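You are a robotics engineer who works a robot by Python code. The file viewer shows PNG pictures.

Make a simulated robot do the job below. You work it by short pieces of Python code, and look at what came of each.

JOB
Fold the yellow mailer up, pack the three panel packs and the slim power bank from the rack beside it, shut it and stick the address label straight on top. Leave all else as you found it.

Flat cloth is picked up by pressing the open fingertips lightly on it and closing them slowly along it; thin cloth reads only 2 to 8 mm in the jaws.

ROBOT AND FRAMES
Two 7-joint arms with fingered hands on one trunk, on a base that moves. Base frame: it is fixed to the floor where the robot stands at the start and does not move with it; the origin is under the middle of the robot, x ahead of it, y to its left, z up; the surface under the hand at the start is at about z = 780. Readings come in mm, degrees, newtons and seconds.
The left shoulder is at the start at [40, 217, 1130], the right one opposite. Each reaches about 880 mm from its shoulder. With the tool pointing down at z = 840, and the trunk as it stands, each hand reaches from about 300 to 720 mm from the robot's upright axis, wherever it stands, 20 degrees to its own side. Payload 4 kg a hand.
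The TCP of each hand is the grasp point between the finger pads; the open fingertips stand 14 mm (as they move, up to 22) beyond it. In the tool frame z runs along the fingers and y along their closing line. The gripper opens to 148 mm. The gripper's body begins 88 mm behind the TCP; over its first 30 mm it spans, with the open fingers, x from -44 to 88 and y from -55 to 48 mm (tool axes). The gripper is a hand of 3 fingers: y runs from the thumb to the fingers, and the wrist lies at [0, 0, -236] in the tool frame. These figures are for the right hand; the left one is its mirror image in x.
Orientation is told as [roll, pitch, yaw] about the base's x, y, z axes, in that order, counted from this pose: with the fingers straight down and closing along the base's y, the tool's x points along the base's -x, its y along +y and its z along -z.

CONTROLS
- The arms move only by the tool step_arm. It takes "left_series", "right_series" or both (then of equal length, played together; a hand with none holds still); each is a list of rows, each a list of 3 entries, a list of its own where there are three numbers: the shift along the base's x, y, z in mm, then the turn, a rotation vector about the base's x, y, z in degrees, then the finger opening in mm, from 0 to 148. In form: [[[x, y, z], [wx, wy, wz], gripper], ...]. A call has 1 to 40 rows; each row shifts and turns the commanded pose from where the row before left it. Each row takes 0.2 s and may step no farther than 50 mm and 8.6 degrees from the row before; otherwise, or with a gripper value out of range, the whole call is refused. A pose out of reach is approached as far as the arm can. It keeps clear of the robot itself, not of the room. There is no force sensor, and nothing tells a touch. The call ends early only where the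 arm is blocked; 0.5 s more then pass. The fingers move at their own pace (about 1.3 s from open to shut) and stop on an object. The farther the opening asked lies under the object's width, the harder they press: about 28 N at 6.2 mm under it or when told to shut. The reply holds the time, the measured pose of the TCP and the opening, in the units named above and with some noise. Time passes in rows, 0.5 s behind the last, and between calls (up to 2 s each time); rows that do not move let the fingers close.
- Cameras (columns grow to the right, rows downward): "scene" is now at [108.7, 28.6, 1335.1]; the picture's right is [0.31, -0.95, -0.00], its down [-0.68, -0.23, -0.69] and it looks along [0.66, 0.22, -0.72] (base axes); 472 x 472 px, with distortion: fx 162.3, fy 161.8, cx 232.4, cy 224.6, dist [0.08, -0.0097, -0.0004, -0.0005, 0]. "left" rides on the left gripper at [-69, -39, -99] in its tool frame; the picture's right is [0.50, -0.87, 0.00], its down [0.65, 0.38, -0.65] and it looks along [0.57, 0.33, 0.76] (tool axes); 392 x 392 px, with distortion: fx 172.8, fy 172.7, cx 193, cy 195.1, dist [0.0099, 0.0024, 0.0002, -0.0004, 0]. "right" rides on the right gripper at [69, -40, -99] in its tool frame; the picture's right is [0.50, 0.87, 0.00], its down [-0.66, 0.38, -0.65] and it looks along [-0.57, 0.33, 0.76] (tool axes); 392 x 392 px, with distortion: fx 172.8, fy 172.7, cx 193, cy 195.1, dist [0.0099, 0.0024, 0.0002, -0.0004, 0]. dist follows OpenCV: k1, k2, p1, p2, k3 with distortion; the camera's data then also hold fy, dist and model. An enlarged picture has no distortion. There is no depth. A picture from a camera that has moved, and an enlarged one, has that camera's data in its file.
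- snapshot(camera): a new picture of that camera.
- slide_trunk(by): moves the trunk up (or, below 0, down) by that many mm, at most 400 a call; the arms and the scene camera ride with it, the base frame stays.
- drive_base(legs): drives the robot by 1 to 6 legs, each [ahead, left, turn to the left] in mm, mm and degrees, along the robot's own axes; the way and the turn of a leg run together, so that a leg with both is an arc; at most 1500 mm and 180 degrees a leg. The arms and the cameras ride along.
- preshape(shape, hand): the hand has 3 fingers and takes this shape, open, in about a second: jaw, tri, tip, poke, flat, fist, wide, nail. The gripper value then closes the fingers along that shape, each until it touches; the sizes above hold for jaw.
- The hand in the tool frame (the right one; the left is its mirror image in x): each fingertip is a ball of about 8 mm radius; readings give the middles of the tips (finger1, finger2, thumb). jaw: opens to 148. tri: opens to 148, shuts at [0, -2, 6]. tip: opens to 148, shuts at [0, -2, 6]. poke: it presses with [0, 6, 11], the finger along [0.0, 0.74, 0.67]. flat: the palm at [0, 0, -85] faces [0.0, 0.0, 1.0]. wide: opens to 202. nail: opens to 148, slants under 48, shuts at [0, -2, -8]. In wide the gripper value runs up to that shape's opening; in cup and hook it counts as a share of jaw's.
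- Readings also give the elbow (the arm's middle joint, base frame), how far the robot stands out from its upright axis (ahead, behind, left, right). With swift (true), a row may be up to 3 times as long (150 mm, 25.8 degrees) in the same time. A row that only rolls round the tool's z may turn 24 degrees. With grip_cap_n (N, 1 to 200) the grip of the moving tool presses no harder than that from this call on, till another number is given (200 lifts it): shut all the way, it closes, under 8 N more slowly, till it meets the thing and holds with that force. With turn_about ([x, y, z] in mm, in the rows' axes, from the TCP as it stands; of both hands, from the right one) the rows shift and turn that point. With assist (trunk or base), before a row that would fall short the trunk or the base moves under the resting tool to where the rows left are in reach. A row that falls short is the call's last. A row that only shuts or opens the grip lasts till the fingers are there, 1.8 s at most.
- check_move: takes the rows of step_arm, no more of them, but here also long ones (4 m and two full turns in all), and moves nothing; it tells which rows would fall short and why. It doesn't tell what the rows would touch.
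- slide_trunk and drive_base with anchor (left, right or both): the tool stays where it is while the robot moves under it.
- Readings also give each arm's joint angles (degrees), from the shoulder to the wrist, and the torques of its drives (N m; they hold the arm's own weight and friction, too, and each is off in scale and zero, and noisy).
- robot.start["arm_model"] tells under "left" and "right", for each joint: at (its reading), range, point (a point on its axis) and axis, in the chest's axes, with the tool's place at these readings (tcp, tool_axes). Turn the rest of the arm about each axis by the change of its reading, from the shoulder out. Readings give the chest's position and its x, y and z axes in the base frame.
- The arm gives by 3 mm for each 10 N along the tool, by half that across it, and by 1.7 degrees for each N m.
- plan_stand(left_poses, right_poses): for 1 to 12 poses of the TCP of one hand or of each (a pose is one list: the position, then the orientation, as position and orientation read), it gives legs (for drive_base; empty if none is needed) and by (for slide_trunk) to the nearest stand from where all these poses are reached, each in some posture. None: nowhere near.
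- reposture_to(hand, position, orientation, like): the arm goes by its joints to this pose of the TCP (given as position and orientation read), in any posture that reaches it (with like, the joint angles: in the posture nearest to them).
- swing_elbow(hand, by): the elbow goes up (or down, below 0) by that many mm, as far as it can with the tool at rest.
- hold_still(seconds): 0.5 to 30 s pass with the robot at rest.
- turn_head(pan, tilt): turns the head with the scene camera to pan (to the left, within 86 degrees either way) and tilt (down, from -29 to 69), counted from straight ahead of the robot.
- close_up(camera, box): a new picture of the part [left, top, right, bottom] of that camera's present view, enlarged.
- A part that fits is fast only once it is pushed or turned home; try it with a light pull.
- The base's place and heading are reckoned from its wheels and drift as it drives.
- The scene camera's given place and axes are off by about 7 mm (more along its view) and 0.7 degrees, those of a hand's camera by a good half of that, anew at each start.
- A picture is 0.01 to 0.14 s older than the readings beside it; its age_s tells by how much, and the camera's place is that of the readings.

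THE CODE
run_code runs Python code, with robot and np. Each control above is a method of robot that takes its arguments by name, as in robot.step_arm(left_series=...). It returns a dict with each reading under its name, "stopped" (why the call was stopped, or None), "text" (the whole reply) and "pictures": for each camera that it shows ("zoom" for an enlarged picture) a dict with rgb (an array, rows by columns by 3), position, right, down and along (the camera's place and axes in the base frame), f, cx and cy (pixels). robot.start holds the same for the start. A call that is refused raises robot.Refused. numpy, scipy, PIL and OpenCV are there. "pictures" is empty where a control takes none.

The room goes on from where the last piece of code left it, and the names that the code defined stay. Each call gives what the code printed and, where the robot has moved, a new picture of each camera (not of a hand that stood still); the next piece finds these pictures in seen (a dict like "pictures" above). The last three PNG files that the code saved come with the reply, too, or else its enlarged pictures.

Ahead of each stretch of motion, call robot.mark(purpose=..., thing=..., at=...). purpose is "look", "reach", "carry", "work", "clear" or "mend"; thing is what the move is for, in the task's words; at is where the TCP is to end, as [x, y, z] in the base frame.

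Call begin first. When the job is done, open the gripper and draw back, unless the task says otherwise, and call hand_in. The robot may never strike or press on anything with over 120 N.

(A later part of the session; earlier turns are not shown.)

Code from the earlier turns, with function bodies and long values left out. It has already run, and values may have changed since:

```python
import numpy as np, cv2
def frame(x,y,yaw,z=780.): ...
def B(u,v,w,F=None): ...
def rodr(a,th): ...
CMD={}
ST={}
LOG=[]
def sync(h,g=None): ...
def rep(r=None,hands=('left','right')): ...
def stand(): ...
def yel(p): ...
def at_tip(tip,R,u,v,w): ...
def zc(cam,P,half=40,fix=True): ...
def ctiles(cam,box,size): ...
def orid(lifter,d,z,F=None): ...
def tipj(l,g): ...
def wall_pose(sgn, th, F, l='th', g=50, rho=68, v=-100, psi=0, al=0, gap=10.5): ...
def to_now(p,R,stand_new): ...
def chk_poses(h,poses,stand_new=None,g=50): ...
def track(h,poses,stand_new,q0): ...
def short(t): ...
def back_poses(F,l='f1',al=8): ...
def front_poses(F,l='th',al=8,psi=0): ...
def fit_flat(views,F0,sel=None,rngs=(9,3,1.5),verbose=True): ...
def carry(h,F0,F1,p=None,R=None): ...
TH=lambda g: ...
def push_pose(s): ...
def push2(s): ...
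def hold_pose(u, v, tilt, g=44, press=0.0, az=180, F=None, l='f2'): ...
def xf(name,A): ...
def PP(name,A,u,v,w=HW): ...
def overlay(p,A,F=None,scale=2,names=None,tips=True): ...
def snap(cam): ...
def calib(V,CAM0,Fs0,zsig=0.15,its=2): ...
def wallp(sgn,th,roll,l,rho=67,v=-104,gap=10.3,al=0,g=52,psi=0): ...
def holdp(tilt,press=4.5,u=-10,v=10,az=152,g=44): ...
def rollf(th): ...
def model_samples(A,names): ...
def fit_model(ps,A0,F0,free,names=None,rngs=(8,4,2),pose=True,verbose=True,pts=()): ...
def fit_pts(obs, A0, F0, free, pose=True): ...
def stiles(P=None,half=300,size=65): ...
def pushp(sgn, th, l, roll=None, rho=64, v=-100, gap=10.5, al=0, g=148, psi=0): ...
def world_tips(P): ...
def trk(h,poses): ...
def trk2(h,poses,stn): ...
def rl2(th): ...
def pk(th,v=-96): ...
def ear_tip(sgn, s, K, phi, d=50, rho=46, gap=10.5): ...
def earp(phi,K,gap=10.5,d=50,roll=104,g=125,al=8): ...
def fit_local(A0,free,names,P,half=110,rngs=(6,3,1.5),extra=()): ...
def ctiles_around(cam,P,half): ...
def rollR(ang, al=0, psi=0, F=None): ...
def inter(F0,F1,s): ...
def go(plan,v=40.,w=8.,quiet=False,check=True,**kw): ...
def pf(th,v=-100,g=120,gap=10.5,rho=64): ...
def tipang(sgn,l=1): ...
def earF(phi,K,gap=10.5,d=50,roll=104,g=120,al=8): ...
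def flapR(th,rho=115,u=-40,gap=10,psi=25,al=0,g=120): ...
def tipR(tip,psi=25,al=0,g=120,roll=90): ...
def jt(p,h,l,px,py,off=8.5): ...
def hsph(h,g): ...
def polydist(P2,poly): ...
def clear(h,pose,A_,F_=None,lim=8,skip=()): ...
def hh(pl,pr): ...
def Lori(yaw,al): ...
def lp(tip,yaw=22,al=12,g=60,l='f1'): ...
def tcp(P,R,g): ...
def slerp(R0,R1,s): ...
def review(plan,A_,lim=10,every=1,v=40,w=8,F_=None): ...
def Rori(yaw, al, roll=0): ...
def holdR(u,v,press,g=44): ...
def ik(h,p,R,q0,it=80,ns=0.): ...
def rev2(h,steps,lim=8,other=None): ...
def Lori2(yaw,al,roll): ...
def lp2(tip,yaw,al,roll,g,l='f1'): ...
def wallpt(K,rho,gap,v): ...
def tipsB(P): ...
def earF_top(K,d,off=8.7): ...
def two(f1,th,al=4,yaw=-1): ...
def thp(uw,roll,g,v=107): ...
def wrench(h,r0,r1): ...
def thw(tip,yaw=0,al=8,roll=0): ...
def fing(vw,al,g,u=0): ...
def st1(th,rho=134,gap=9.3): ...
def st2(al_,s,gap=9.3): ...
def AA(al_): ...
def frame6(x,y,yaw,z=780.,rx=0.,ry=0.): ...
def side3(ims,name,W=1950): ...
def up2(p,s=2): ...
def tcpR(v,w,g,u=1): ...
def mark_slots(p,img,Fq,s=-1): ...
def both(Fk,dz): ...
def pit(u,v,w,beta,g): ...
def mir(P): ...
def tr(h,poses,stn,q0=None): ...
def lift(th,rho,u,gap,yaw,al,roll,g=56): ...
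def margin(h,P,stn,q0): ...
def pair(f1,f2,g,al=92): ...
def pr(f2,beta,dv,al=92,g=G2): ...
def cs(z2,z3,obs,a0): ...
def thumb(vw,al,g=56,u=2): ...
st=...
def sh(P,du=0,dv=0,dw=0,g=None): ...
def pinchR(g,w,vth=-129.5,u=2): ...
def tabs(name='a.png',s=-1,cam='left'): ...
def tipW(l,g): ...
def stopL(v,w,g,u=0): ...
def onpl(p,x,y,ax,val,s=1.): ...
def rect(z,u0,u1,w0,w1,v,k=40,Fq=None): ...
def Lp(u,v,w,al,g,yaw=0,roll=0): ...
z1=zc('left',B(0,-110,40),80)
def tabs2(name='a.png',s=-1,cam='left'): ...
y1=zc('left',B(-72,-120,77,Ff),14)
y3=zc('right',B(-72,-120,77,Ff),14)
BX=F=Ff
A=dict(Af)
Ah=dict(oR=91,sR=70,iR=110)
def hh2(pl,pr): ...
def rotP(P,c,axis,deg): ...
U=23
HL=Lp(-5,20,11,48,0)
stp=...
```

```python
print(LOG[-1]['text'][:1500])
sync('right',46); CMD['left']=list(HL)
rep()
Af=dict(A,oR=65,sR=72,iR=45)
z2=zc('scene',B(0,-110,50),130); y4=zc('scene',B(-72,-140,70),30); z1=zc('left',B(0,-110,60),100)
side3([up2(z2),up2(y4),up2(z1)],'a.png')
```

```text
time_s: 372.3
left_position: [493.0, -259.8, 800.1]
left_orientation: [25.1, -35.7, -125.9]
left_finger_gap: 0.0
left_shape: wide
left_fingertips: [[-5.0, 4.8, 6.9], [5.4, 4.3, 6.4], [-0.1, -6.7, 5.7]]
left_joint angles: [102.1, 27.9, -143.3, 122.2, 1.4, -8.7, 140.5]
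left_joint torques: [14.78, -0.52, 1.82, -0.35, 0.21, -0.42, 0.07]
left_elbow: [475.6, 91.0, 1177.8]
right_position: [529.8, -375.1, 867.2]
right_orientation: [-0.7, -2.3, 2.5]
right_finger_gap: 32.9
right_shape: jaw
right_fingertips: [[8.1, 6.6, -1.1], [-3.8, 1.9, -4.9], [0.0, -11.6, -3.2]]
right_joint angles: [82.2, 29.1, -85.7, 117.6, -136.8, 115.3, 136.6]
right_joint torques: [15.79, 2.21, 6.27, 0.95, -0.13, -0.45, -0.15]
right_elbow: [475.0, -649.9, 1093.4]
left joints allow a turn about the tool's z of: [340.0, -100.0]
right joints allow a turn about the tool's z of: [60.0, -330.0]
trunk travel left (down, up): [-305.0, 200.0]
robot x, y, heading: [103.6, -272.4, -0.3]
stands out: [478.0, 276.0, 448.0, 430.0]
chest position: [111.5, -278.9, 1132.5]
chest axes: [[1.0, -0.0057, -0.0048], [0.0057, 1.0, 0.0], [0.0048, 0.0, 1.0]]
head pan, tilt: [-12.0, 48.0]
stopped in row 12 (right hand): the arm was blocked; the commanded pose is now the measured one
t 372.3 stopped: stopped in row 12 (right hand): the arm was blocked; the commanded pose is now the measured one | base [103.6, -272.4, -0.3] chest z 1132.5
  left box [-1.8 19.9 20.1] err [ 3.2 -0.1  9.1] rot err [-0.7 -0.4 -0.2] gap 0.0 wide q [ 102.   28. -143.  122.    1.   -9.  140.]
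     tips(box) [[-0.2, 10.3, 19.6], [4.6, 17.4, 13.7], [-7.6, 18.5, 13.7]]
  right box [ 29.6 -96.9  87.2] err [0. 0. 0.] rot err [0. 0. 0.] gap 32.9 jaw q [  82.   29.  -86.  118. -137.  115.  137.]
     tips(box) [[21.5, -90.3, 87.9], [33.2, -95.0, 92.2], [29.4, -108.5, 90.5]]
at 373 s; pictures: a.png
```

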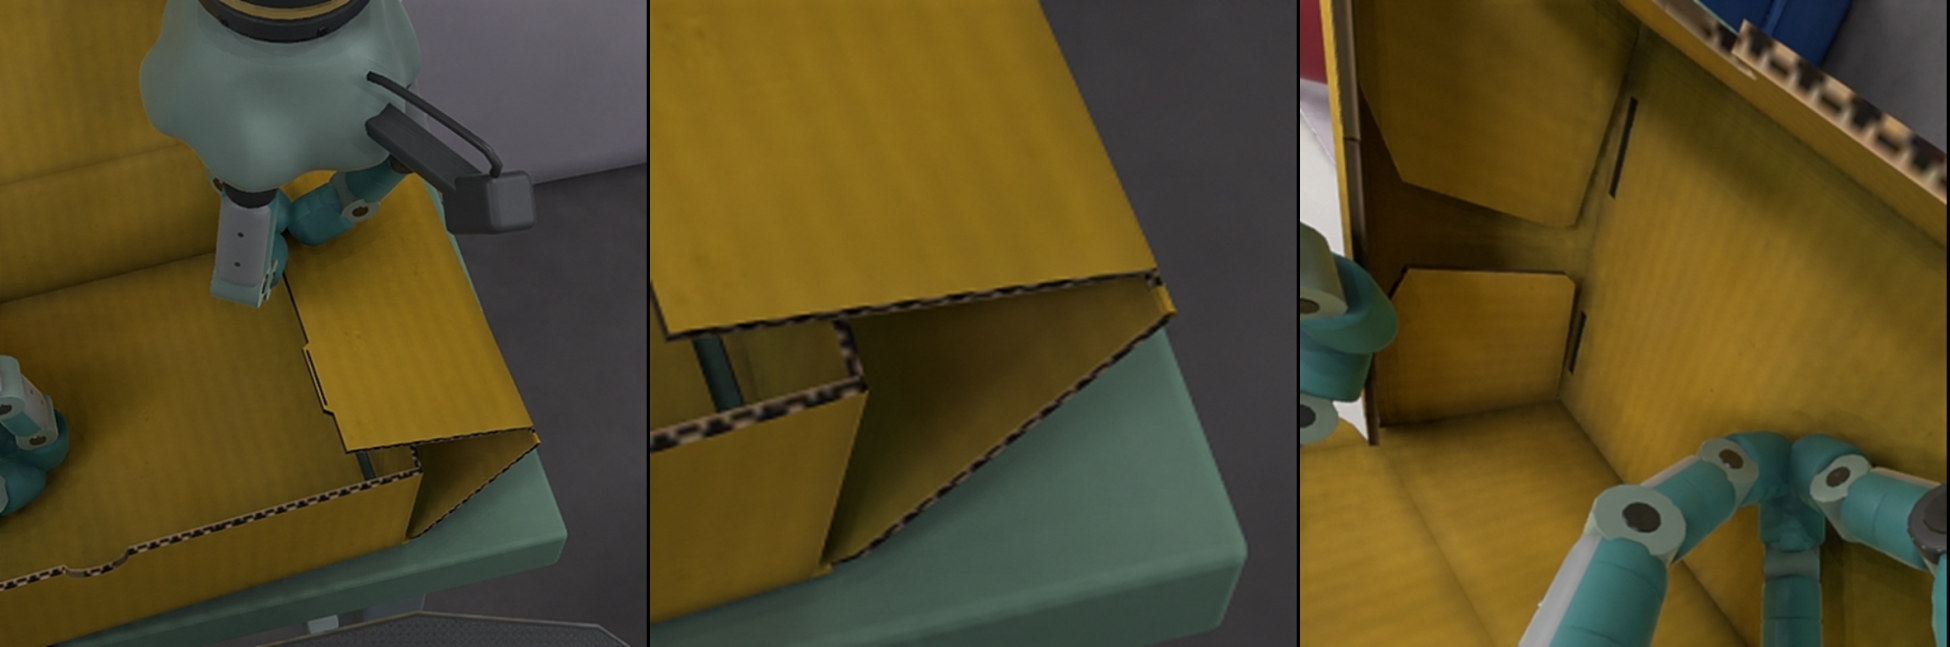

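```python
Fold=frame(487.6,-275.7,4.8)
def retarget(P,F0,F1,d=(0,0,0)):
    M=F1['R']@F0['R'].T; return (F1['o']+M@(P[0]-F0['o'])+F1['R']@np.array(d,float),M@P[1],P[2])
robot.mark(purpose='mend',thing='right side wall of the yellow mailer',at=B(23,-125,125).tolist())
p,R,g=CMD['right']
go([{'right':(p+[0,0,14],R,56.)},{'right':fing((-125,122),80,56,U),'n':2}])
Af,Ff=fit_model([stiles(half=330)],dict(A,oR=50,sR=72,iR=45),BX,['F','K','lid','oR','iR'],rngs=(8,4,2))
z2=zc('scene',B(0,-110,50),130); z1=zc('left',B(0,-110,60),100)
side3([overlay(z2,Af,Ff),up2(z1),up2(snap('right'))],'a.png')
```

```text
t 374.4 stopped: None | base [103.5, -272.4, -0.3] chest z 1134.0
  left box [-2.7 20.  18.4] err [ 2.3 -0.   7.4] rot err [-0.6 -0.8 -0. ] gap 0.0 wide q [ 102.   28. -143.  122.    2.  -10.  141.]
     tips(box) [[-1.1, 10.4, 17.9], [3.8, 17.5, 12.1], [-8.5, 18.5, 11.9]]
  right box [  23.1 -145.9  124.9] err [ 0.1 -2.1  0.1] rot err [0.4 0.  0.3] gap 56.7 jaw q [  80.   43.  -75.  121. -125.  110.  128.]
     tips(box) [[-8.1, -127.2, 121.7], [53.9, -126.8, 121.9], [22.2, -179.6, 113.0]]
fit {'F': 82.3, 'K': 75.0, 'lid': 1.8, 'oR': 47.8, 'iR': 40.9} [ 499.4 -280.3  780. ] 3.6 n {'base': 19, 'F': 16, 'K': 1, 'tuck': 29, 'eKL': 3, 'dL': 17, 'oL': 7, 'iL': 19, 'eKR': 1, 'dR': 7, 'oR': 15, 'iR': 24} med 0.27
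at 374 s; pictures: scene, right, a.png
```

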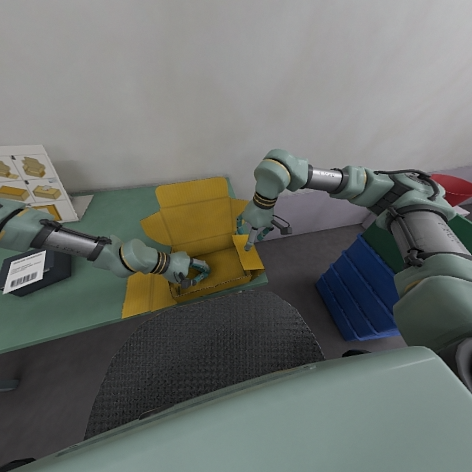

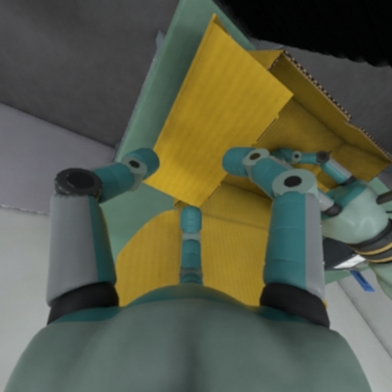

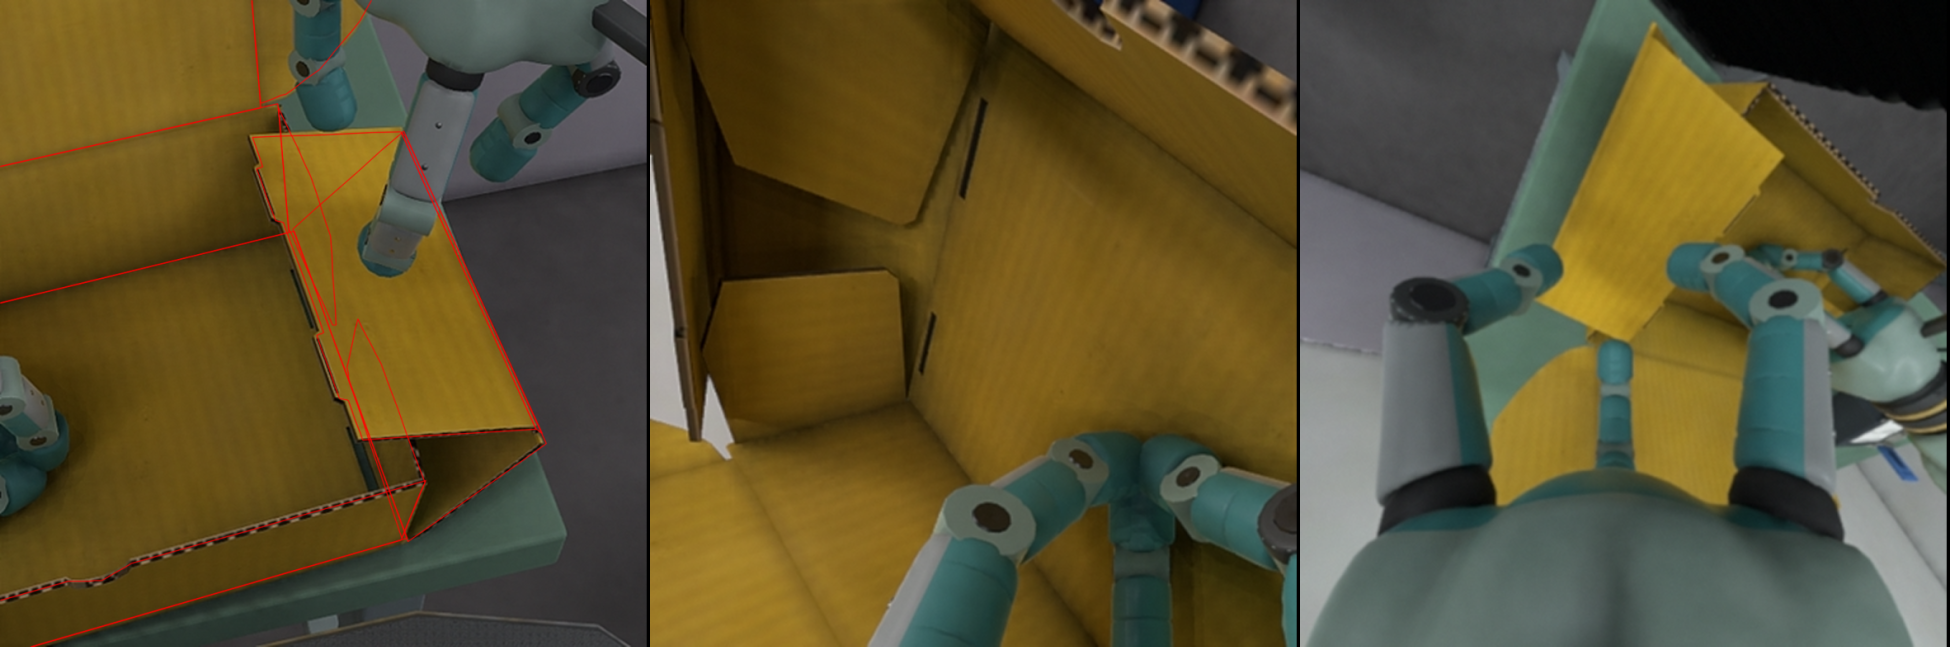

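```python
BX=F=Ff; A=dict(Af)
WL=[Lp(-5,25,50,44,0),Lp(-3,55,122,32,0),Lp(0,135,138,18,60),Lp(1,172,105,10,150),Lp(2,160,78,8,202),Lp(2,125,76,8,202),Lp(2,100,76,8,202)]
rev2('left',[(w,{}) for w in WL]+[(Lp(1,98,80,8,168),dict(F=91,K=91))])
```

```text
[-5, 25, 50]  [103, 32, -141, 123, 7, -5, 134] hh 125 {} 
   [-3, 55, 122]  [106, 47, -137, 126, 6, 9, 123] hh 151 {} 
   [0, 135, 138]  [97, 65, -130, 118, -6, 35, 111] hh 222 {} 
   [1, 172, 105]  [78, 69, -116, 108, -8, 51, 97] hh 257 {} 
   [2, 160, 78]  [67, 66, -109, 104, -8, 52, 93] hh 262 {} 
   [2, 125, 76]  [64, 63, -104, 107, -8, 45, 97] hh 227 {} 
   [2, 100, 76]  [61, 60, -101, 108, -8, 40, 100] hh 202 {} th.d/eFL:1 th.d/F:1 f1.d/eKL:1 f1.d/K:1 th.tip/eFL:3 th.tip/F:3 f1.tip/eKL:4
   [1, 98, 80]  [61, 60, -99, 109, -9, 39, 102] hh 191 {'F': 91, 'K': 91} th.d/F:-10 th.d/eFL:-9 f1.d/K:-8 f1.d/eKL:-7 th.tip/F:-7 f1.tip/K:-5 th.m/eFL:1
at 374 s; pictures: none, as the robot has not moved
```

```python
Au=dict(A,F=91.3,K=91,lid=0)
Asave=A; A=Au
U=10
st_=[(retarget(s[0],Fold,BX,(6,0,0)),dict({'oR':48,'iR':45},**s[1])) for s in st]
rev2('right',st_,other=Lp(1,98,80,8,172))
for uu,tl in ((14,0),(16,8),(18,14)):
  PR=rotP(pinchR(20,26,-129.5,uu),(uu,-117,26),(1,0,0),tl)
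  print(uu,tl,tipsB(PR),clear('right',PR,dict(A,**Ah),BX,6))
  best=[]
  for u in (-66,):
   for yaw in (0,10,20):
    for al in (25,35,45):
      for roll in (0,15,30,45):
        R=Lori2(yaw,al,roll); T=np.array([R@tipj(l,0) for l in ('f1','f2','th')])@BX['R']; lo=T[:,2]<T[:,2].min()+1.5
        P=(B(*(np.array([u,-114.5,88.])-T[lo].mean(0))),R,0.)
        d=hh2(P,PR)
        if d[0]>2 and not clear('left',P,dict(A,**Ah),BX,2,skip=('iR','sR','oR')): best.append((d,u,yaw,al,roll,P))
  best.sort(key=lambda x:-(x[0][0]-0.25*x[2]+0.2*x[3]))
  for b in best[:5]: print(' ',round(b[0][0]),b[0][1:],b[1:5])
A=Asave
```

```text
[8, -177, 110]  [54, 60, -57, 112, -94, 80, 105] hh 237 {'oR': 48, 'iR': 45} f2.m/dR:7
   [8, -183, 84]  [43, 61, -54, 103, -76, 73, 85] hh 252 {'oR': 48, 'iR': 45} 
   [8, -171, 69]  [39, 59, -54, 100, -70, 71, 79] hh 246 {'oR': 48, 'iR': 45} f1.tip/iR:8 f2.tip/iR:8
   [8, -161, 72]  [40, 58, -55, 101, -70, 69, 81] hh 235 {'oR': 45, 'iR': 45} th.tip/oR:0 th.d/oR:5
   [8, -148, 80]  [47, 59, -60, 107, -79, 66, 94] hh 220 {'oR': 56, 'iR': 45} th.tip/oR:0 th.d/oR:5 f2.m/dR:5
   [8, -134, 84]  [55, 57, -66, 112, -89, 67, 107] hh 204 {'oR': 67, 'iR': 45} th.tip/oR:-0 f2.m/dR:5 th.d/oR:5 f2.p/dR:8
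   [8, -120, 87]  [62, 54, -71, 116, -99, 71, 119] hh 190 {'oR': 78, 'iR': 45} th.tip/oR:-0 f2.m/dR:5 th.d/oR:5 f2.p/dR:8
   [8, -105, 87]  [67, 50, -74, 118, -108, 76, 127] hh 175 {'oR': 89, 'iR': 45} th.tip/oR:0 th.tip/eKR:4 f2.m/lid:5 th.d/oR:5 f2.m/dR:6 f2.p/dR:8 f2.p/lid:8
   [8, -100, 79]  [72, 45, -79, 119, -116, 83, 133] hh 170 {'oR': 90, 'iR': 28, 'sR': 80} th.tip/oR:-0 th.tip/eKR:2 f2.tip/iR:4 f1.tip/iR:4 f2.m/lid:5 th.d/oR:5 th.tip/eFR:7
   [8, -97, 72]  [77, 40, -84, 120, -122, 91, 137] hh 163 {'oR': 90, 'iR': 34, 'sR': 88} th.tip/oR:-0 th.tip/eKR:2 th.d/oR:5 f2.tip/iR:5 f1.tip/iR:5 f2.m/lid:5 th.d/eKR:7
   [8, -95, 63]  [81, 34, -90, 118, -127, 98, 140] hh 154 {'oR': 90, 'iR': 40, 'sR': 92} th.tip/oR:-0 th.tip/eKR:2 f1.tip/iR:3 f2.tip/iR:3 th.d/oR:4 f2.m/lid:5 th.d/eKR:6
   [8, -94, 51]  [83, 30, -95, 117, -130, 102, 142] hh 141 {'oR': 90, 'iR': 48, 'sR': 95} th.tip/oR:-0 f2.tip/iR:2 f1.tip/iR:2 th.tip/eKR:2 th.d/oR:3 f2.m/lid:6 th.d/eKR:6
   [8, -94, 40]  [83, 29, -96, 116, -131, 101, 143] hh 140 {'oR': 90, 'iR': 57, 'sR': 95} th.tip/oR:-0 th.tip/eKR:2 th.d/oR:3 f2.tip/iR:5 f1.tip/iR:5 th.d/eKR:6 f2.m/lid:6
14 0 [[-2, -103, 26], [30, -103, 26], [14, -130, 26]] th.tip/oR:-0 th.tip/eKR:2 f2.tip/iR:2 f1.tip/iR:2 f1.d/iR:4 f2.d/iR:4 th.d/oR:4
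  8 ('f1.m', 'f1.p') (-66, 0, 35, 30)
  10 ('f2.m', 'palm') (-66, 10, 35, 30)
  11 ('f2.m', 'palm') (-66, 10, 25, 30)
  13 ('f1.m', 'f1.p') (-66, 20, 25, 15)
  8 ('f2.m', 'cam') (-66, 10, 35, 15)
16 8 [[0, -103, 28], [32, -103, 28], [16, -129, 24]] th.tip/oR:-0 th.tip/eKR:2 f2.tip/iR:2 f1.tip/iR:2 f2.d/iR:3 f1.d/iR:3 f2.m/K:5
  16 ('f2.m', 'cam') (-66, 20, 45, 15)
  13 ('f1.m', 'f1.p') (-66, 10, 45, 15)
  9 ('f2.m', 'palm') (-66, 0, 45, 30)
  16 ('f1.d', 'f1.m') (-66, 20, 35, 15)
  10 ('f2.m', 'palm') (-66, 0, 35, 30)
18 14 [[2, -103, 30], [34, -103, 30], [18, -129, 23]] th.tip/oR:-0 f2.p/iR:1 f2.p/sR:1 f1.p/iR:1 f1.p/sR:1 th.tip/eKR:2 f1.tip/iR:2
  19 ('f1.d', 'f1.m') (-66, 20, 45, 15)
  17 ('f1.d', 'f1.m') (-66, 10, 35, 30)
  15 ('f1.d', 'f1.m') (-66, 10, 45, 15)
  12 ('f2.m', 'palm') (-66, 0, 45, 30)
  13 ('f1.m', 'f1.m') (-66, 0, 35, 30)
at 374 s; pictures: none, as the robot has not moved
```

```python
robot.mark(purpose='mend',thing='hold front and back wall of the yellow mailer upright',at=Lp(1,98,79,8,172)[0].tolist())
go([{'left':WL[0]},{'left':WL[1],'right':st_[0][0]},{'left':WL[2],'ramp':True},{'left':WL[3],'ramp':True},{'left':WL[4]},{'left':WL[5]},{'left':WL[6],'n':2}],quiet=True)
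z2=zc('scene',B(0,100,40),130); side3([up2(z2),up2(snap('left'))],'a.png'); rep()
```

```text
t 378.0 stopped: None | base [103.4, -272.4, -0.3] chest z 1135.3
  left box [  4.6 101.7  79.8] err [2.6 1.7 3.8] rot err [-0.4 -0.5  0.3] gap 200.9 wide q [  70.   60. -112.  110.    3.   40.   90.]
     tips(box) [[3.0, 97.7, 189.6], [101.5, 121.4, 28.0], [-89.3, 121.9, 26.7]]
  right box [   7.  -176.9  108.7] err [-1.  -0.1 -1. ] rot err [ 0.6 -0.1  0.2] gap 56.7 jaw q [ 52.  60. -54. 113. -94.  80. 104.]
     tips(box) [[-24.2, -159.7, 116.9], [37.8, -159.7, 117.1], [6.0, -197.6, 79.6]]
at 378 s; pictures: scene, right, left, a.png
```

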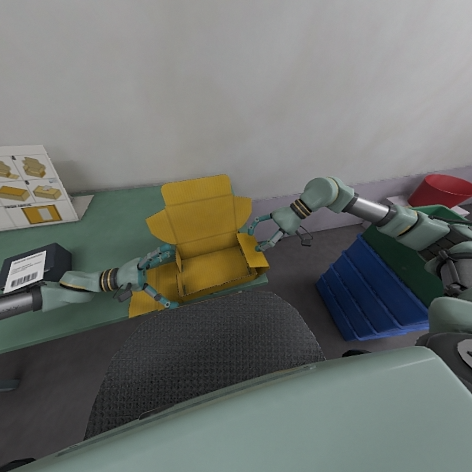

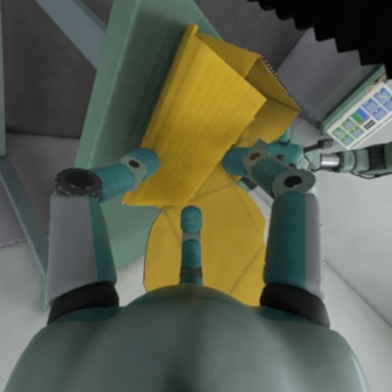

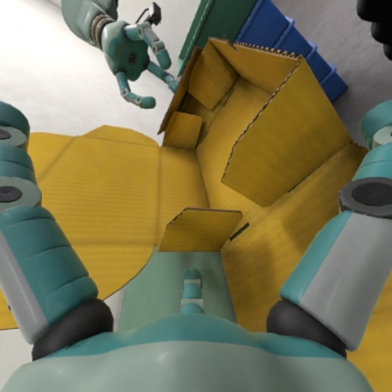

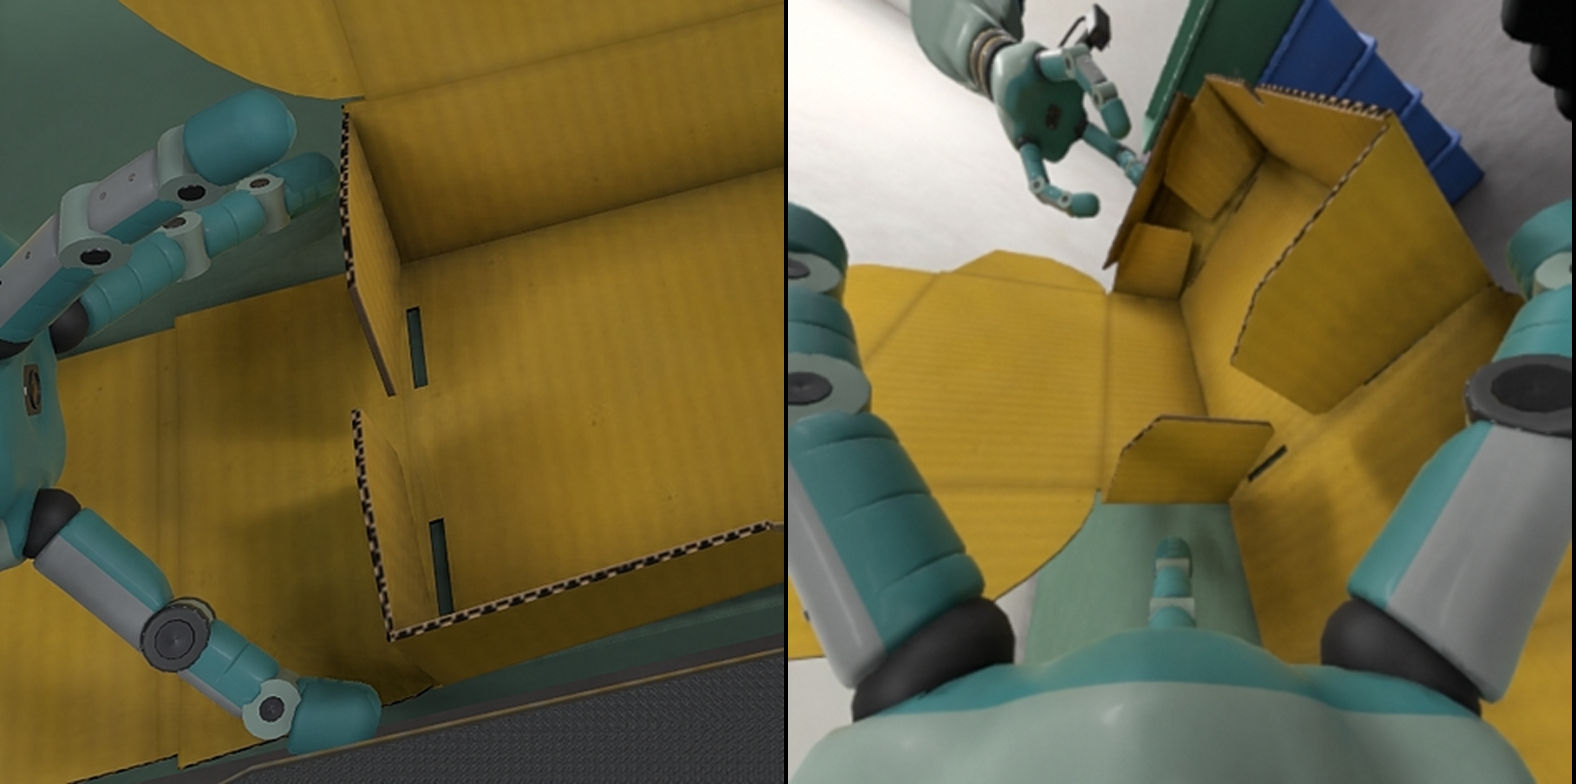

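```python
Af,Ff=fit_model([stiles(half=330),ctiles('left',[90,0,392,260],70)],dict(A),BX,['F','K','lid','oR','iR','eFL','eKL'],rngs=(10,5,2))
BX=F=Ff; A=dict(Af); rep()
rev2('left',[(Lp(u,v,74,8,202),{}) for u,v in ((0,100),(0,92),(2,92),(-2,92))])
```

```text
fit {'F': 80.9, 'K': 73.6, 'lid': -0.8, 'oR': 49.6, 'iR': 35.1, 'eFL': 37.5, 'eKL': 87.0} [ 500.4 -296.1  780. ] 4.5 n {'base': 37, 'F': 34, 'K': 2, 'tuck': 24, 'eFL': 2, 'eKL': 1, 'dL': 17, 'oL': 8, 'sL': 1, 'iL': 13, 'eFR': 7, 'eKR': 16, 'dR': 31, 'oR': 7, 'sR': 2, 'iR': 28} med 0.24
t 378.0 stopped: None | base [103.4, -272.4, -0.3] chest z 1135.3
  left box [  6.4 117.5  79.8] err [2.7 1.7 3.8] rot err [-0.4 -0.5  0.3] gap 200.9 wide q [  70.   60. -112.  110.    3.   40.   90.]
     tips(box) [[4.6, 113.5, 189.6], [103.5, 135.9, 28.0], [-87.3, 139.0, 26.7]]
  right box [   4.8 -161.2  108.7] err [-1.  -0.1 -1. ] rot err [ 0.6 -0.1  0.2] gap 56.7 jaw q [ 52.  60. -54. 113. -94.  80. 104.]
     tips(box) [[-26.1, -143.5, 116.9], [35.9, -144.3, 117.1], [3.6, -181.8, 79.6]]
   [0, 100, 74]  [65, 58, -108, 110, 3, 36, 92] hh 234 {} th.p/eFL:-8 th.m/eFL:-0 f1.d/K:-0 f1.d/eKL:-0 f1.tip/K:2 f1.tip/eKL:2 th.d/eFL:2
   [0, 92, 74]  [64, 57, -105, 110, 1, 35, 95] hh 226 {} th.p/eFL:-12 th.m/eFL:-5 f1.d/K:-5 f1.d/eKL:-5 th.d/eFL:-2 th.d/F:-2 f1.tip/K:2
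   [2, 92, 74]  [63, 57, -104, 110, -1, 35, 97] hh 226 {} th.p/eFL:-11 th.m/eFL:-7 th.d/eFL:-4 th.d/F:-4 f1.d/K:-4 f1.d/eKL:-4 f1.m/eKL:3
   [-2, 92, 74]  [61, 58, -102, 110, -2, 34, 98] hh 226 {} th.p/eFL:-12 f1.d/K:-6 f1.d/eKL:-6 th.m/eFL:-4 th.d/eFL:-1 th.d/F:-0 f1.tip/K:-0
at 378 s; pictures: 2273_zoom.png, 2274_zoom.png, 2275_zoom.png
```

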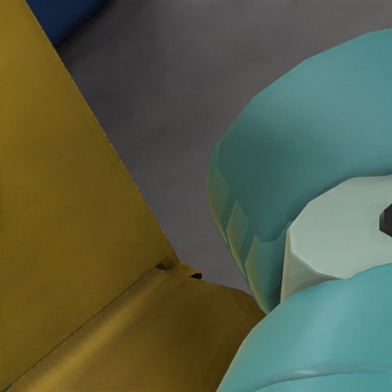

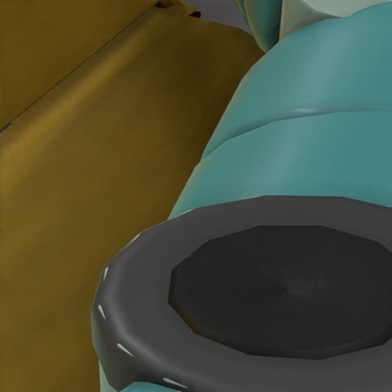

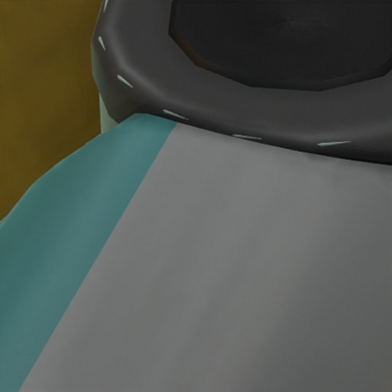

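```python
A.update(eFL=87)
st_=[(retarget(s[0],Fold,BX,(6,0,0)),dict({'oR':48,'iR':45},**s[1])) for s in st]
go([{'left':Lp(-1.5,100,70,8,202),'right':sh(st_[0][0],0,-4,0),'n':2},{'left':Lp(-1.5,96,70,8,202)},{'left':Lp(-1.5,95,75,8,172),'n':4}],grip_cap_n=12)
Af,Ff=fit_model([stiles(half=330),ctiles('left',[90,0,392,260],70)],dict(A,F=91,K=91,lid=0,oR=48,iR=45),BX,['F','K','lid','oR','iR'],rngs=(10,5,2))
z2=zc('scene',B(0,0,60),260); side3([overlay(z2,Af,Ff),up2(snap('left')),up2(snap('right'))],'a.png')
```

```text
t 380.1 stopped: None | base [103.5, -272.4, -0.3] chest z 1135.3
  left box [ 0.8 96.4 79.1] err [2.3 1.4 4.1] rot err [-0.3 -0.4  0.1] gap 162.7 wide q [  68.   58. -110.  112.    6.   34.   90.]
     tips(box) [[-0.1, 81.8, 159.3], [85.4, 106.2, 35.7], [-80.4, 103.9, 31.7]]
  right box [   7.6 -180.9  109.7] err [-0.4 -0.1  0. ] rot err [ 0.7 -0.  -0.3] gap 56.7 jaw q [ 52.  62. -54. 111. -92.  82.  99.]
     tips(box) [[-23.4, -163.5, 118.0], [38.6, -163.9, 118.1], [6.4, -201.6, 80.5]]
fit {'F': 90.4, 'K': 89.4, 'lid': 2.8, 'oR': 52.9, 'iR': 39.0} [ 505.9 -307.7  780. ] 4.6 n {'base': 28, 'F': 14, 'K': 1, 'tuck': 18, 'eFL': 2, 'eKL': 2, 'dL': 17, 'oL': 9, 'iL': 8, 'eFR': 10, 'eKR': 12, 'dR': 24, 'oR': 18, 'sR': 6, 'iR': 12} med 0.91
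at 380 s; pictures: scene, right, left, a.png
```

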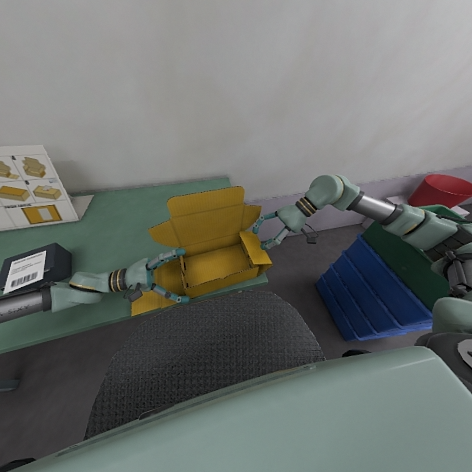

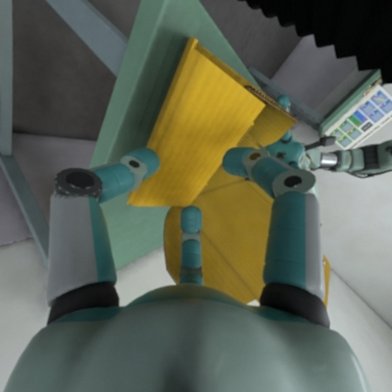

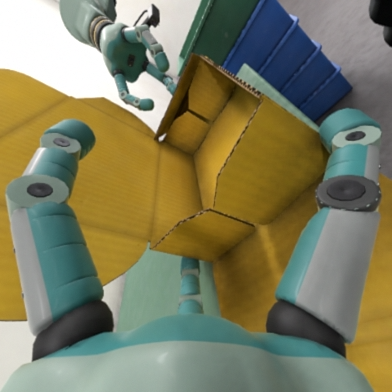

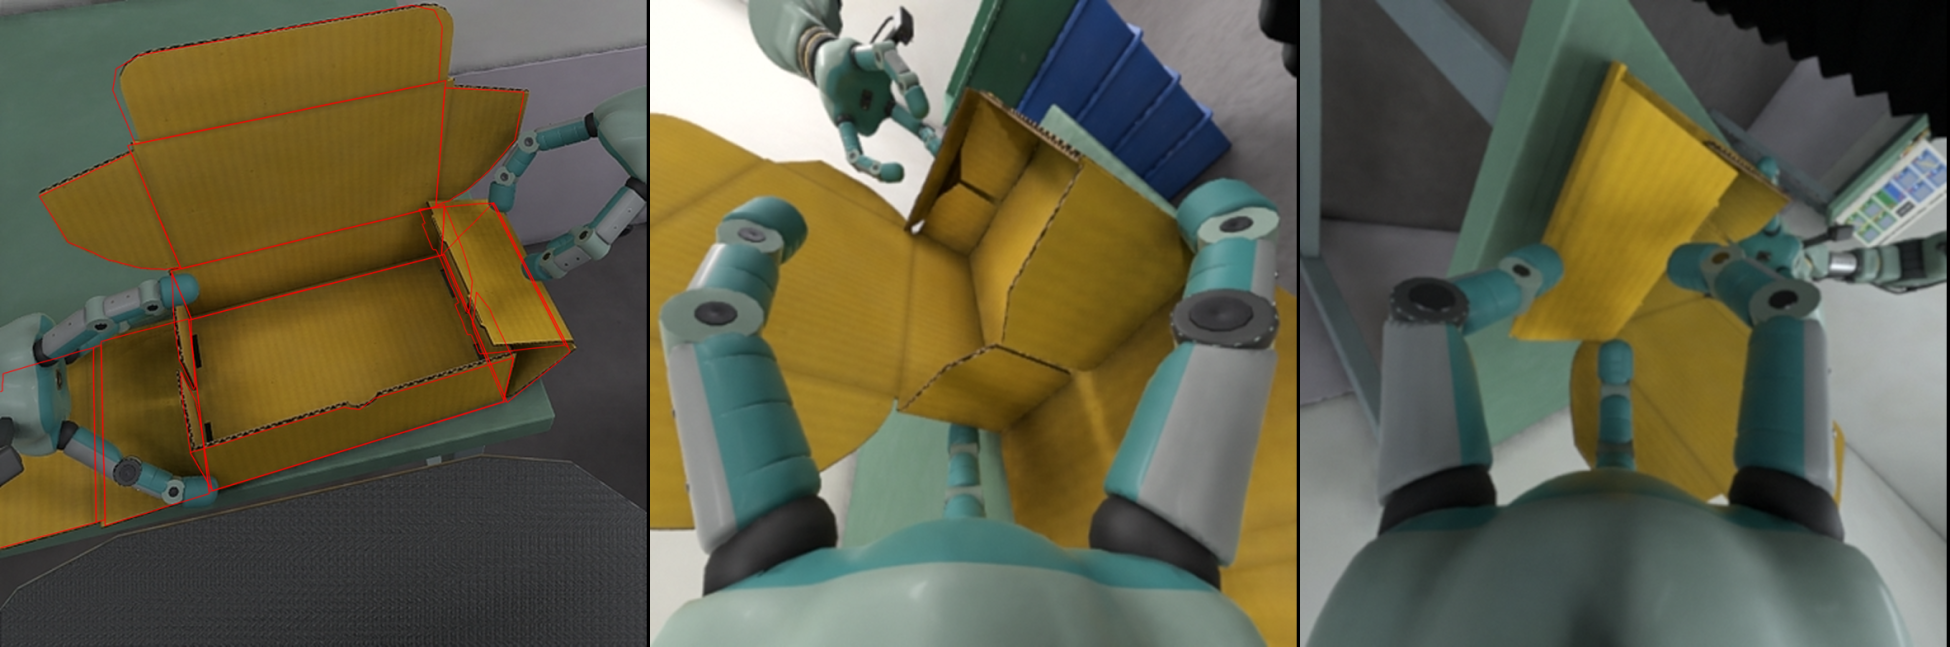

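```python
pics=[stiles(half=330),ctiles('left',[90,0,392,300],70),ctiles('right',[100,20,340,260],80)]
A6,F6=fit6(pics,Af,Ff,['F','K','lid','oR','iR','oL'],rngs=(8,4,2))
print(F6)
side3([overlay(z2,A6,F6),overlay(snap('left'),A6,F6),overlay(snap('right'),A6,F6)],'a.png')
```

```text
fit {'F': 91.9, 'K': 91.0, 'lid': 1.6, 'oR': 48.8, 'iR': 37.6, 'oL': -0.2} [ 505.1 -307.2  785. ] 5.8 rx,ry 1.7 -0.5 n {'base': 34, 'F': 25, 'K': 6, 'lid': 1, 'tuck': 30, 'eFL': 17, 'eKL': 4, 'dL': 25, 'oL': 18, 'sL': 1, 'iL': 11, 'eFR': 11, 'eKR': 12, 'dR': 38, 'oR': 28, 'sR': 4, 'iR': 39} med 0.42
{'o': array([ 505.1, -307.2,  785. ]), 'R': array([[ 1. , -0.1, -0. ],
       [ 0.1,  1. , -0. ],
       [ 0. ,  0. ,  1. ]]), 'yaw': np.float64(5.816882348769353), 'rx': np.float64(1.738420502541432), 'ry': np.float64(-0.4785937400645911)}
at 380 s; pictures: a.png
```

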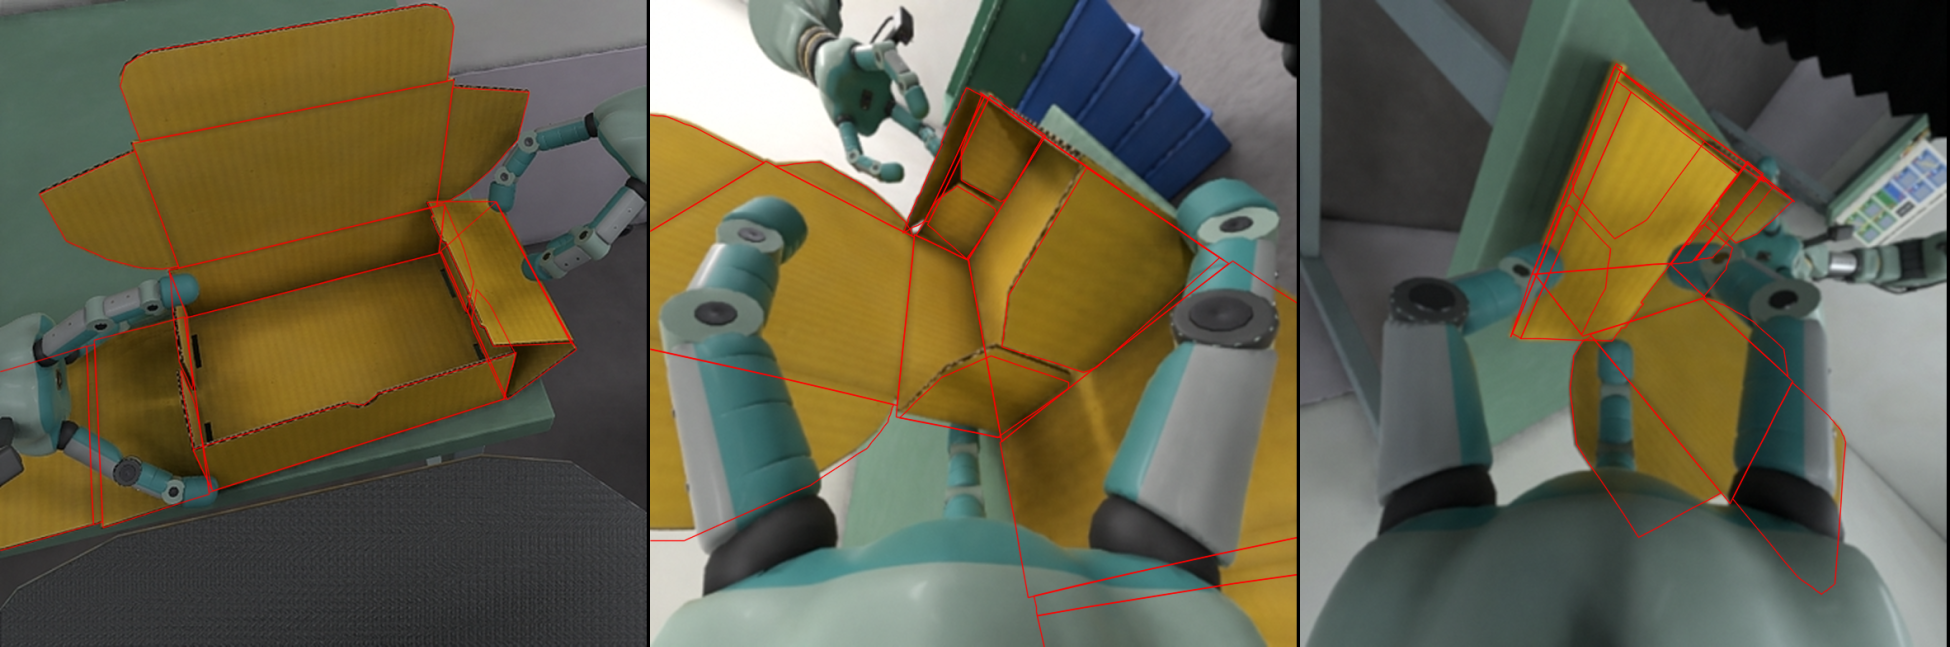

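```python
P=CMD['left']
go([{'left':sh(P,-4,15,-9),'n':3}])
pics=[stiles(half=330),ctiles('left',[90,0,392,300],70),ctiles('right',[100,20,340,260],80)]
A6,F6=fit6(pics,A6,frame6(F6['o'][0]-5,F6['o'][1]+14.5,5.8,781),['F','K','lid','oR','iR','oL'],rngs=(8,4,2))
z2=zc('scene',B(0,0,60),260)
side3([overlay(z2,A6,F6),overlay(snap('left'),A6,F6),overlay(snap('right'),A6,F6)],'a.png')
```

```text
t 381.2 stopped: None | base [103.5, -272.4, -0.3] chest z 1135.3
  left box [ -3.  110.   73.2] err [ 2.5 -0.   7.2] rot err [-0.3 -0.6  0.1] gap 172.0 wide q [  67.   60. -110.  111.    5.   37.   88.]
     tips(box) [[-3.3, 99.2, 166.1], [82.6, 118.9, 28.1], [-84.0, 117.5, 25.5]]
  right box [   7.5 -181.   109.7] err [-0.5 -0.2  0. ] rot err [ 0.7 -0.1 -0.2] gap 56.7 jaw q [ 52.  62. -54. 111. -92.  82.  99.]
     tips(box) [[-23.5, -163.6, 117.9], [38.5, -164.0, 118.2], [6.4, -201.7, 80.5]]
fit {'F': 91.9, 'K': 91.4, 'lid': 0.9, 'oR': 48.6, 'iR': 38.1, 'oL': -0.7} [ 501.  -294.1  780.4] 6.1 rx,ry -0.1 -0.2 n {'base': 29, 'F': 27, 'K': 6, 'lid': 3, 'tuck': 31, 'eFL': 18, 'eKL': 12, 'dL': 22, 'oL': 16, 'iL': 11, 'eFR': 10, 'eKR': 11, 'dR': 36, 'oR': 33, 'sR': 5, 'iR': 38} med 0.51
at 381 s; pictures: scene, left, a.png
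```

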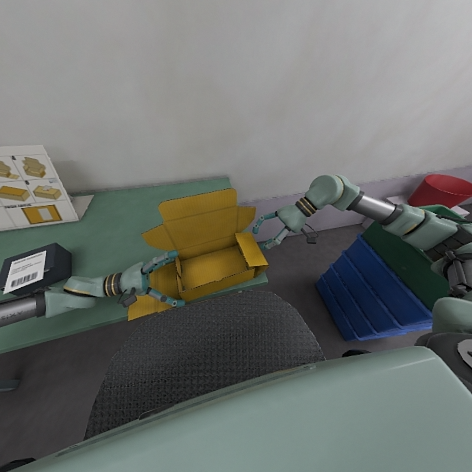

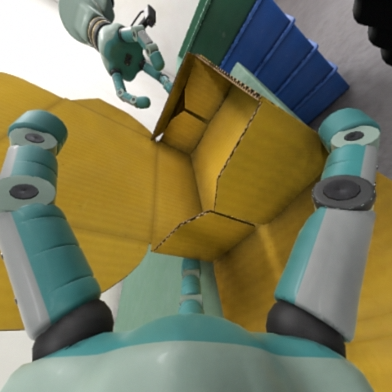

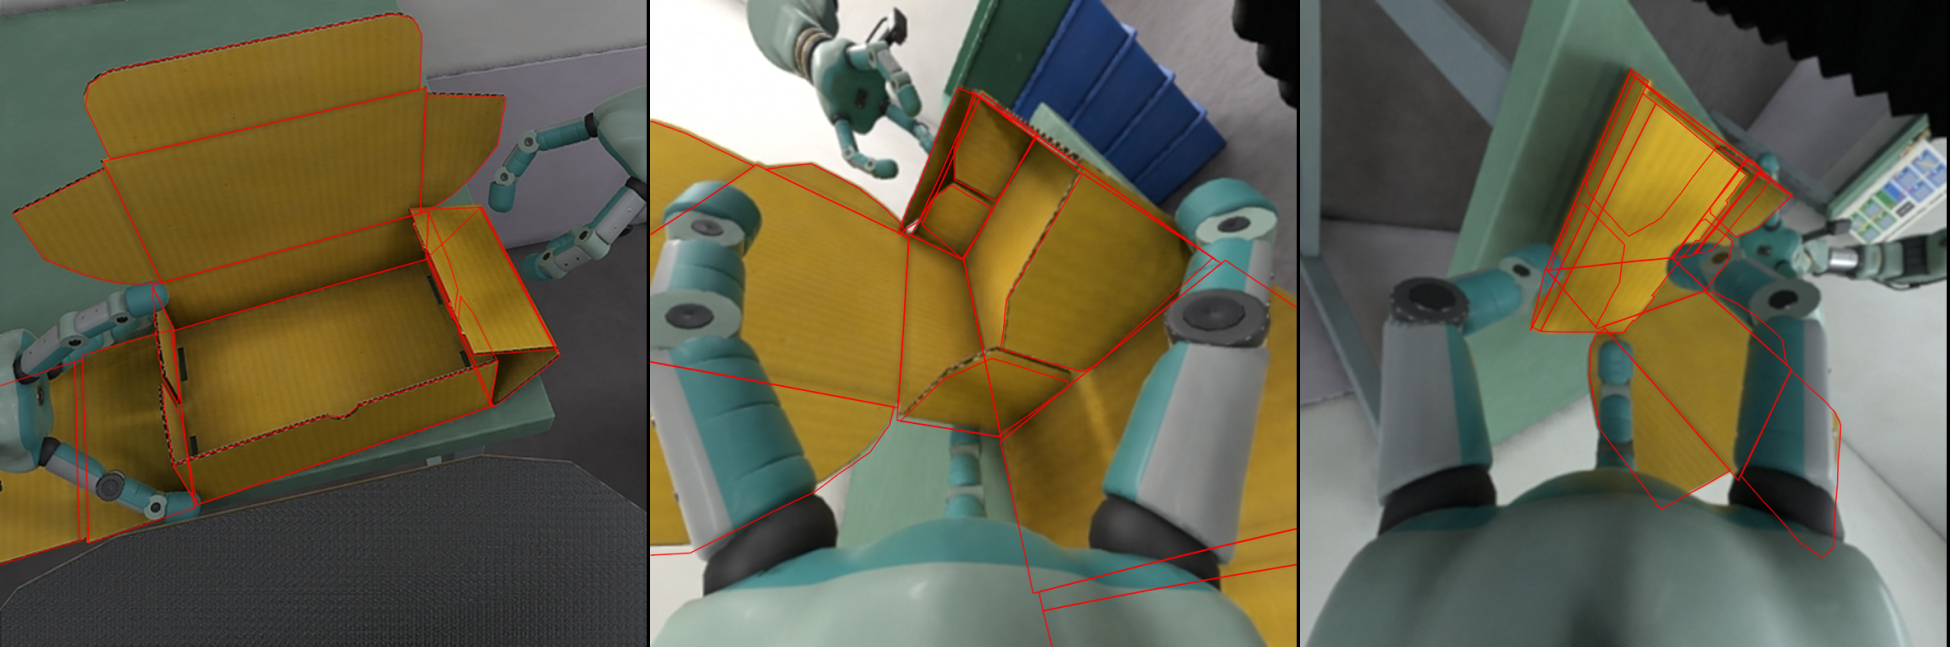

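```python
BX=F=frame(F6['o'][0],F6['o'][1],F6['yaw']); A=dict(A6); A.update(oL=0)
st_=[(retarget(s[0],Fold,BX,(5,0,0)),dict({'oR':48,'iR':40},**s[1])) for s in st]
robot.mark(purpose='work',thing='right side wall of the yellow mailer',at=st_[7][0][0].tolist())
go([{'right':s[0]} for s in st_[1:7]]+[{'right':sh(st_[7][0],0,1.5,-2)}],v=30)
z1=zc('left',B(0,-110,50),90); y3=zc('right',B(-72,-118,77),14); y4=zc('scene',B(-72,-118,70),30)
side3([up2(z1),up2(y3),up2(y4)],'a.png')
```

```text
t 383.3 stopped: None | base [103.5, -272.4, -0.3] chest z 1135.3
  left box [ -1.8 111.   72. ] err [1.4 2.7 6. ] rot err [-0.2 -0.6  0.3] gap 171.7 wide q [  67.   60. -111.  111.    5.   37.   88.]
     tips(box) [[-2.2, 99.9, 164.9], [85.2, 118.2, 27.4], [-82.6, 120.6, 24.4]]
  right box [   5.4 -105.3   86.1] err [-1.6 -1.8  1.4] rot err [ 0.3 -0.2 -0.4] gap 56.3 jaw q [  60.   51.  -65.  118. -110.   84.  119.]
     tips(box) [[-25.6, -86.6, 91.0], [36.4, -87.2, 91.4], [5.1, -131.5, 57.6]]
at 383 s; pictures: scene, right, a.png
```

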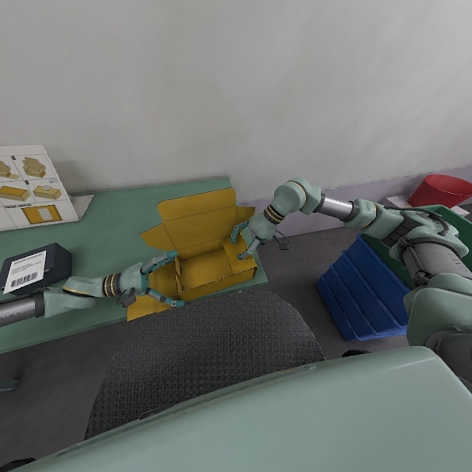

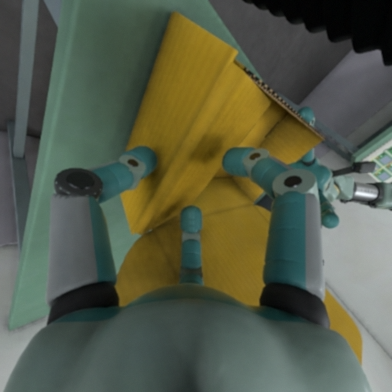

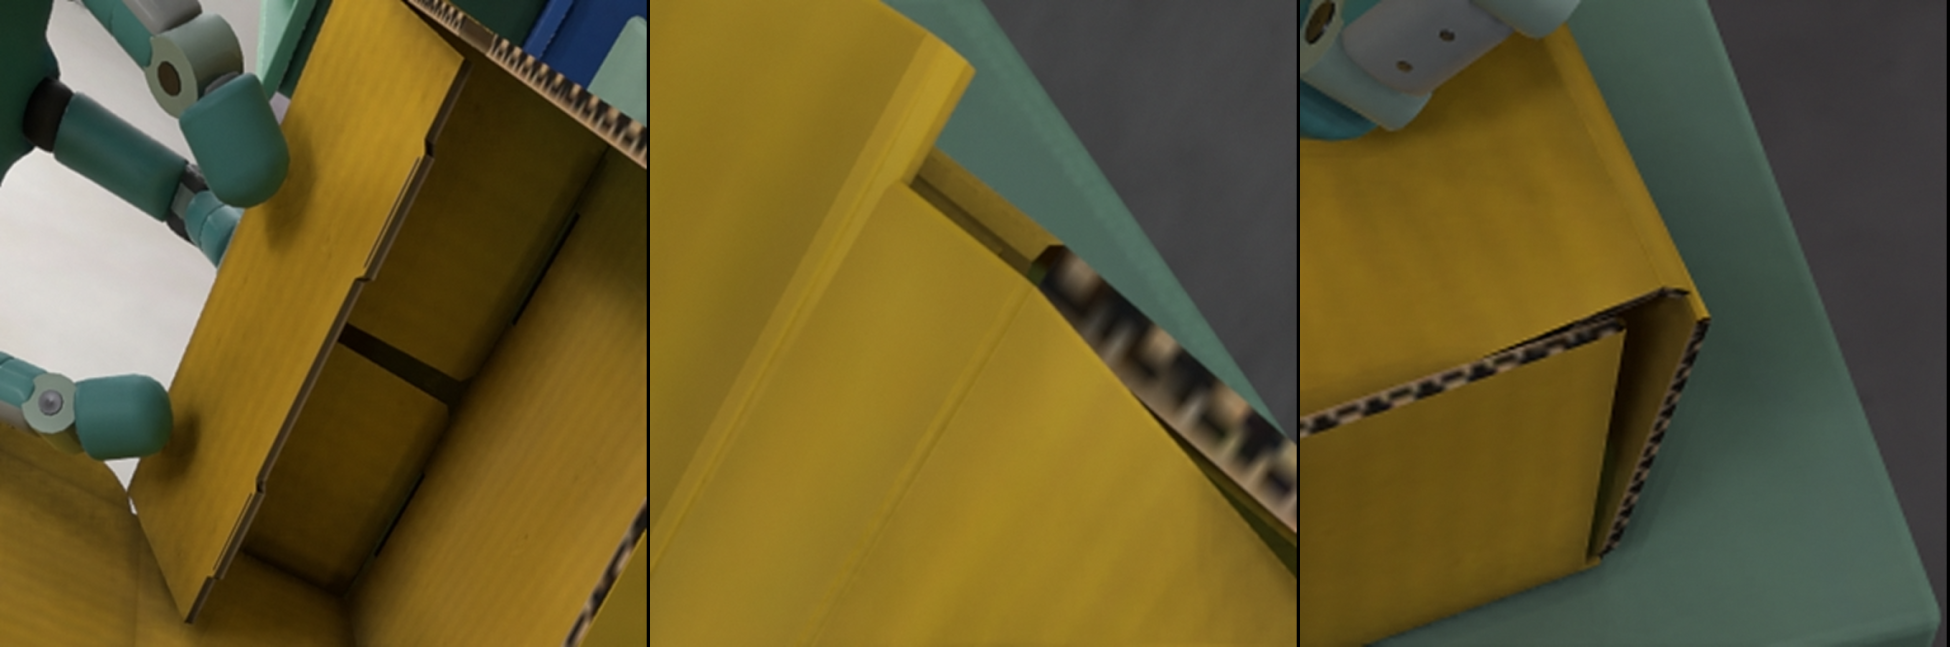

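```python
pics=[stiles(half=330),ctiles('left',[90,0,392,300],70),ctiles('right',[100,0,340,260],80)]
A6,F6=fit6(pics,dict(A,oR=83,sR=72,iR=42),BX,['F','K','lid','oR','iR','oL'],rngs=(8,4,2))
side3([overlay(z1,A6,F6),overlay(y3,A6,F6),overlay(y4,A6,F6)],'a.png')
```

```text
fit {'F': 91.7, 'K': 90.7, 'lid': 1.5, 'oR': 83.3, 'iR': 40.2, 'oL': 0.9} [ 501.  -293.2  781.2] 6.3 rx,ry -0.6 -0.0 n {'base': 20, 'F': 31, 'K': 7, 'tuck': 29, 'eFL': 20, 'eKL': 15, 'dL': 26, 'oL': 16, 'iL': 10, 'eFR': 6, 'eKR': 6, 'dR': 17, 'oR': 35, 'sR': 8, 'iR': 34} med 0.4
at 383 s; pictures: a.png
```

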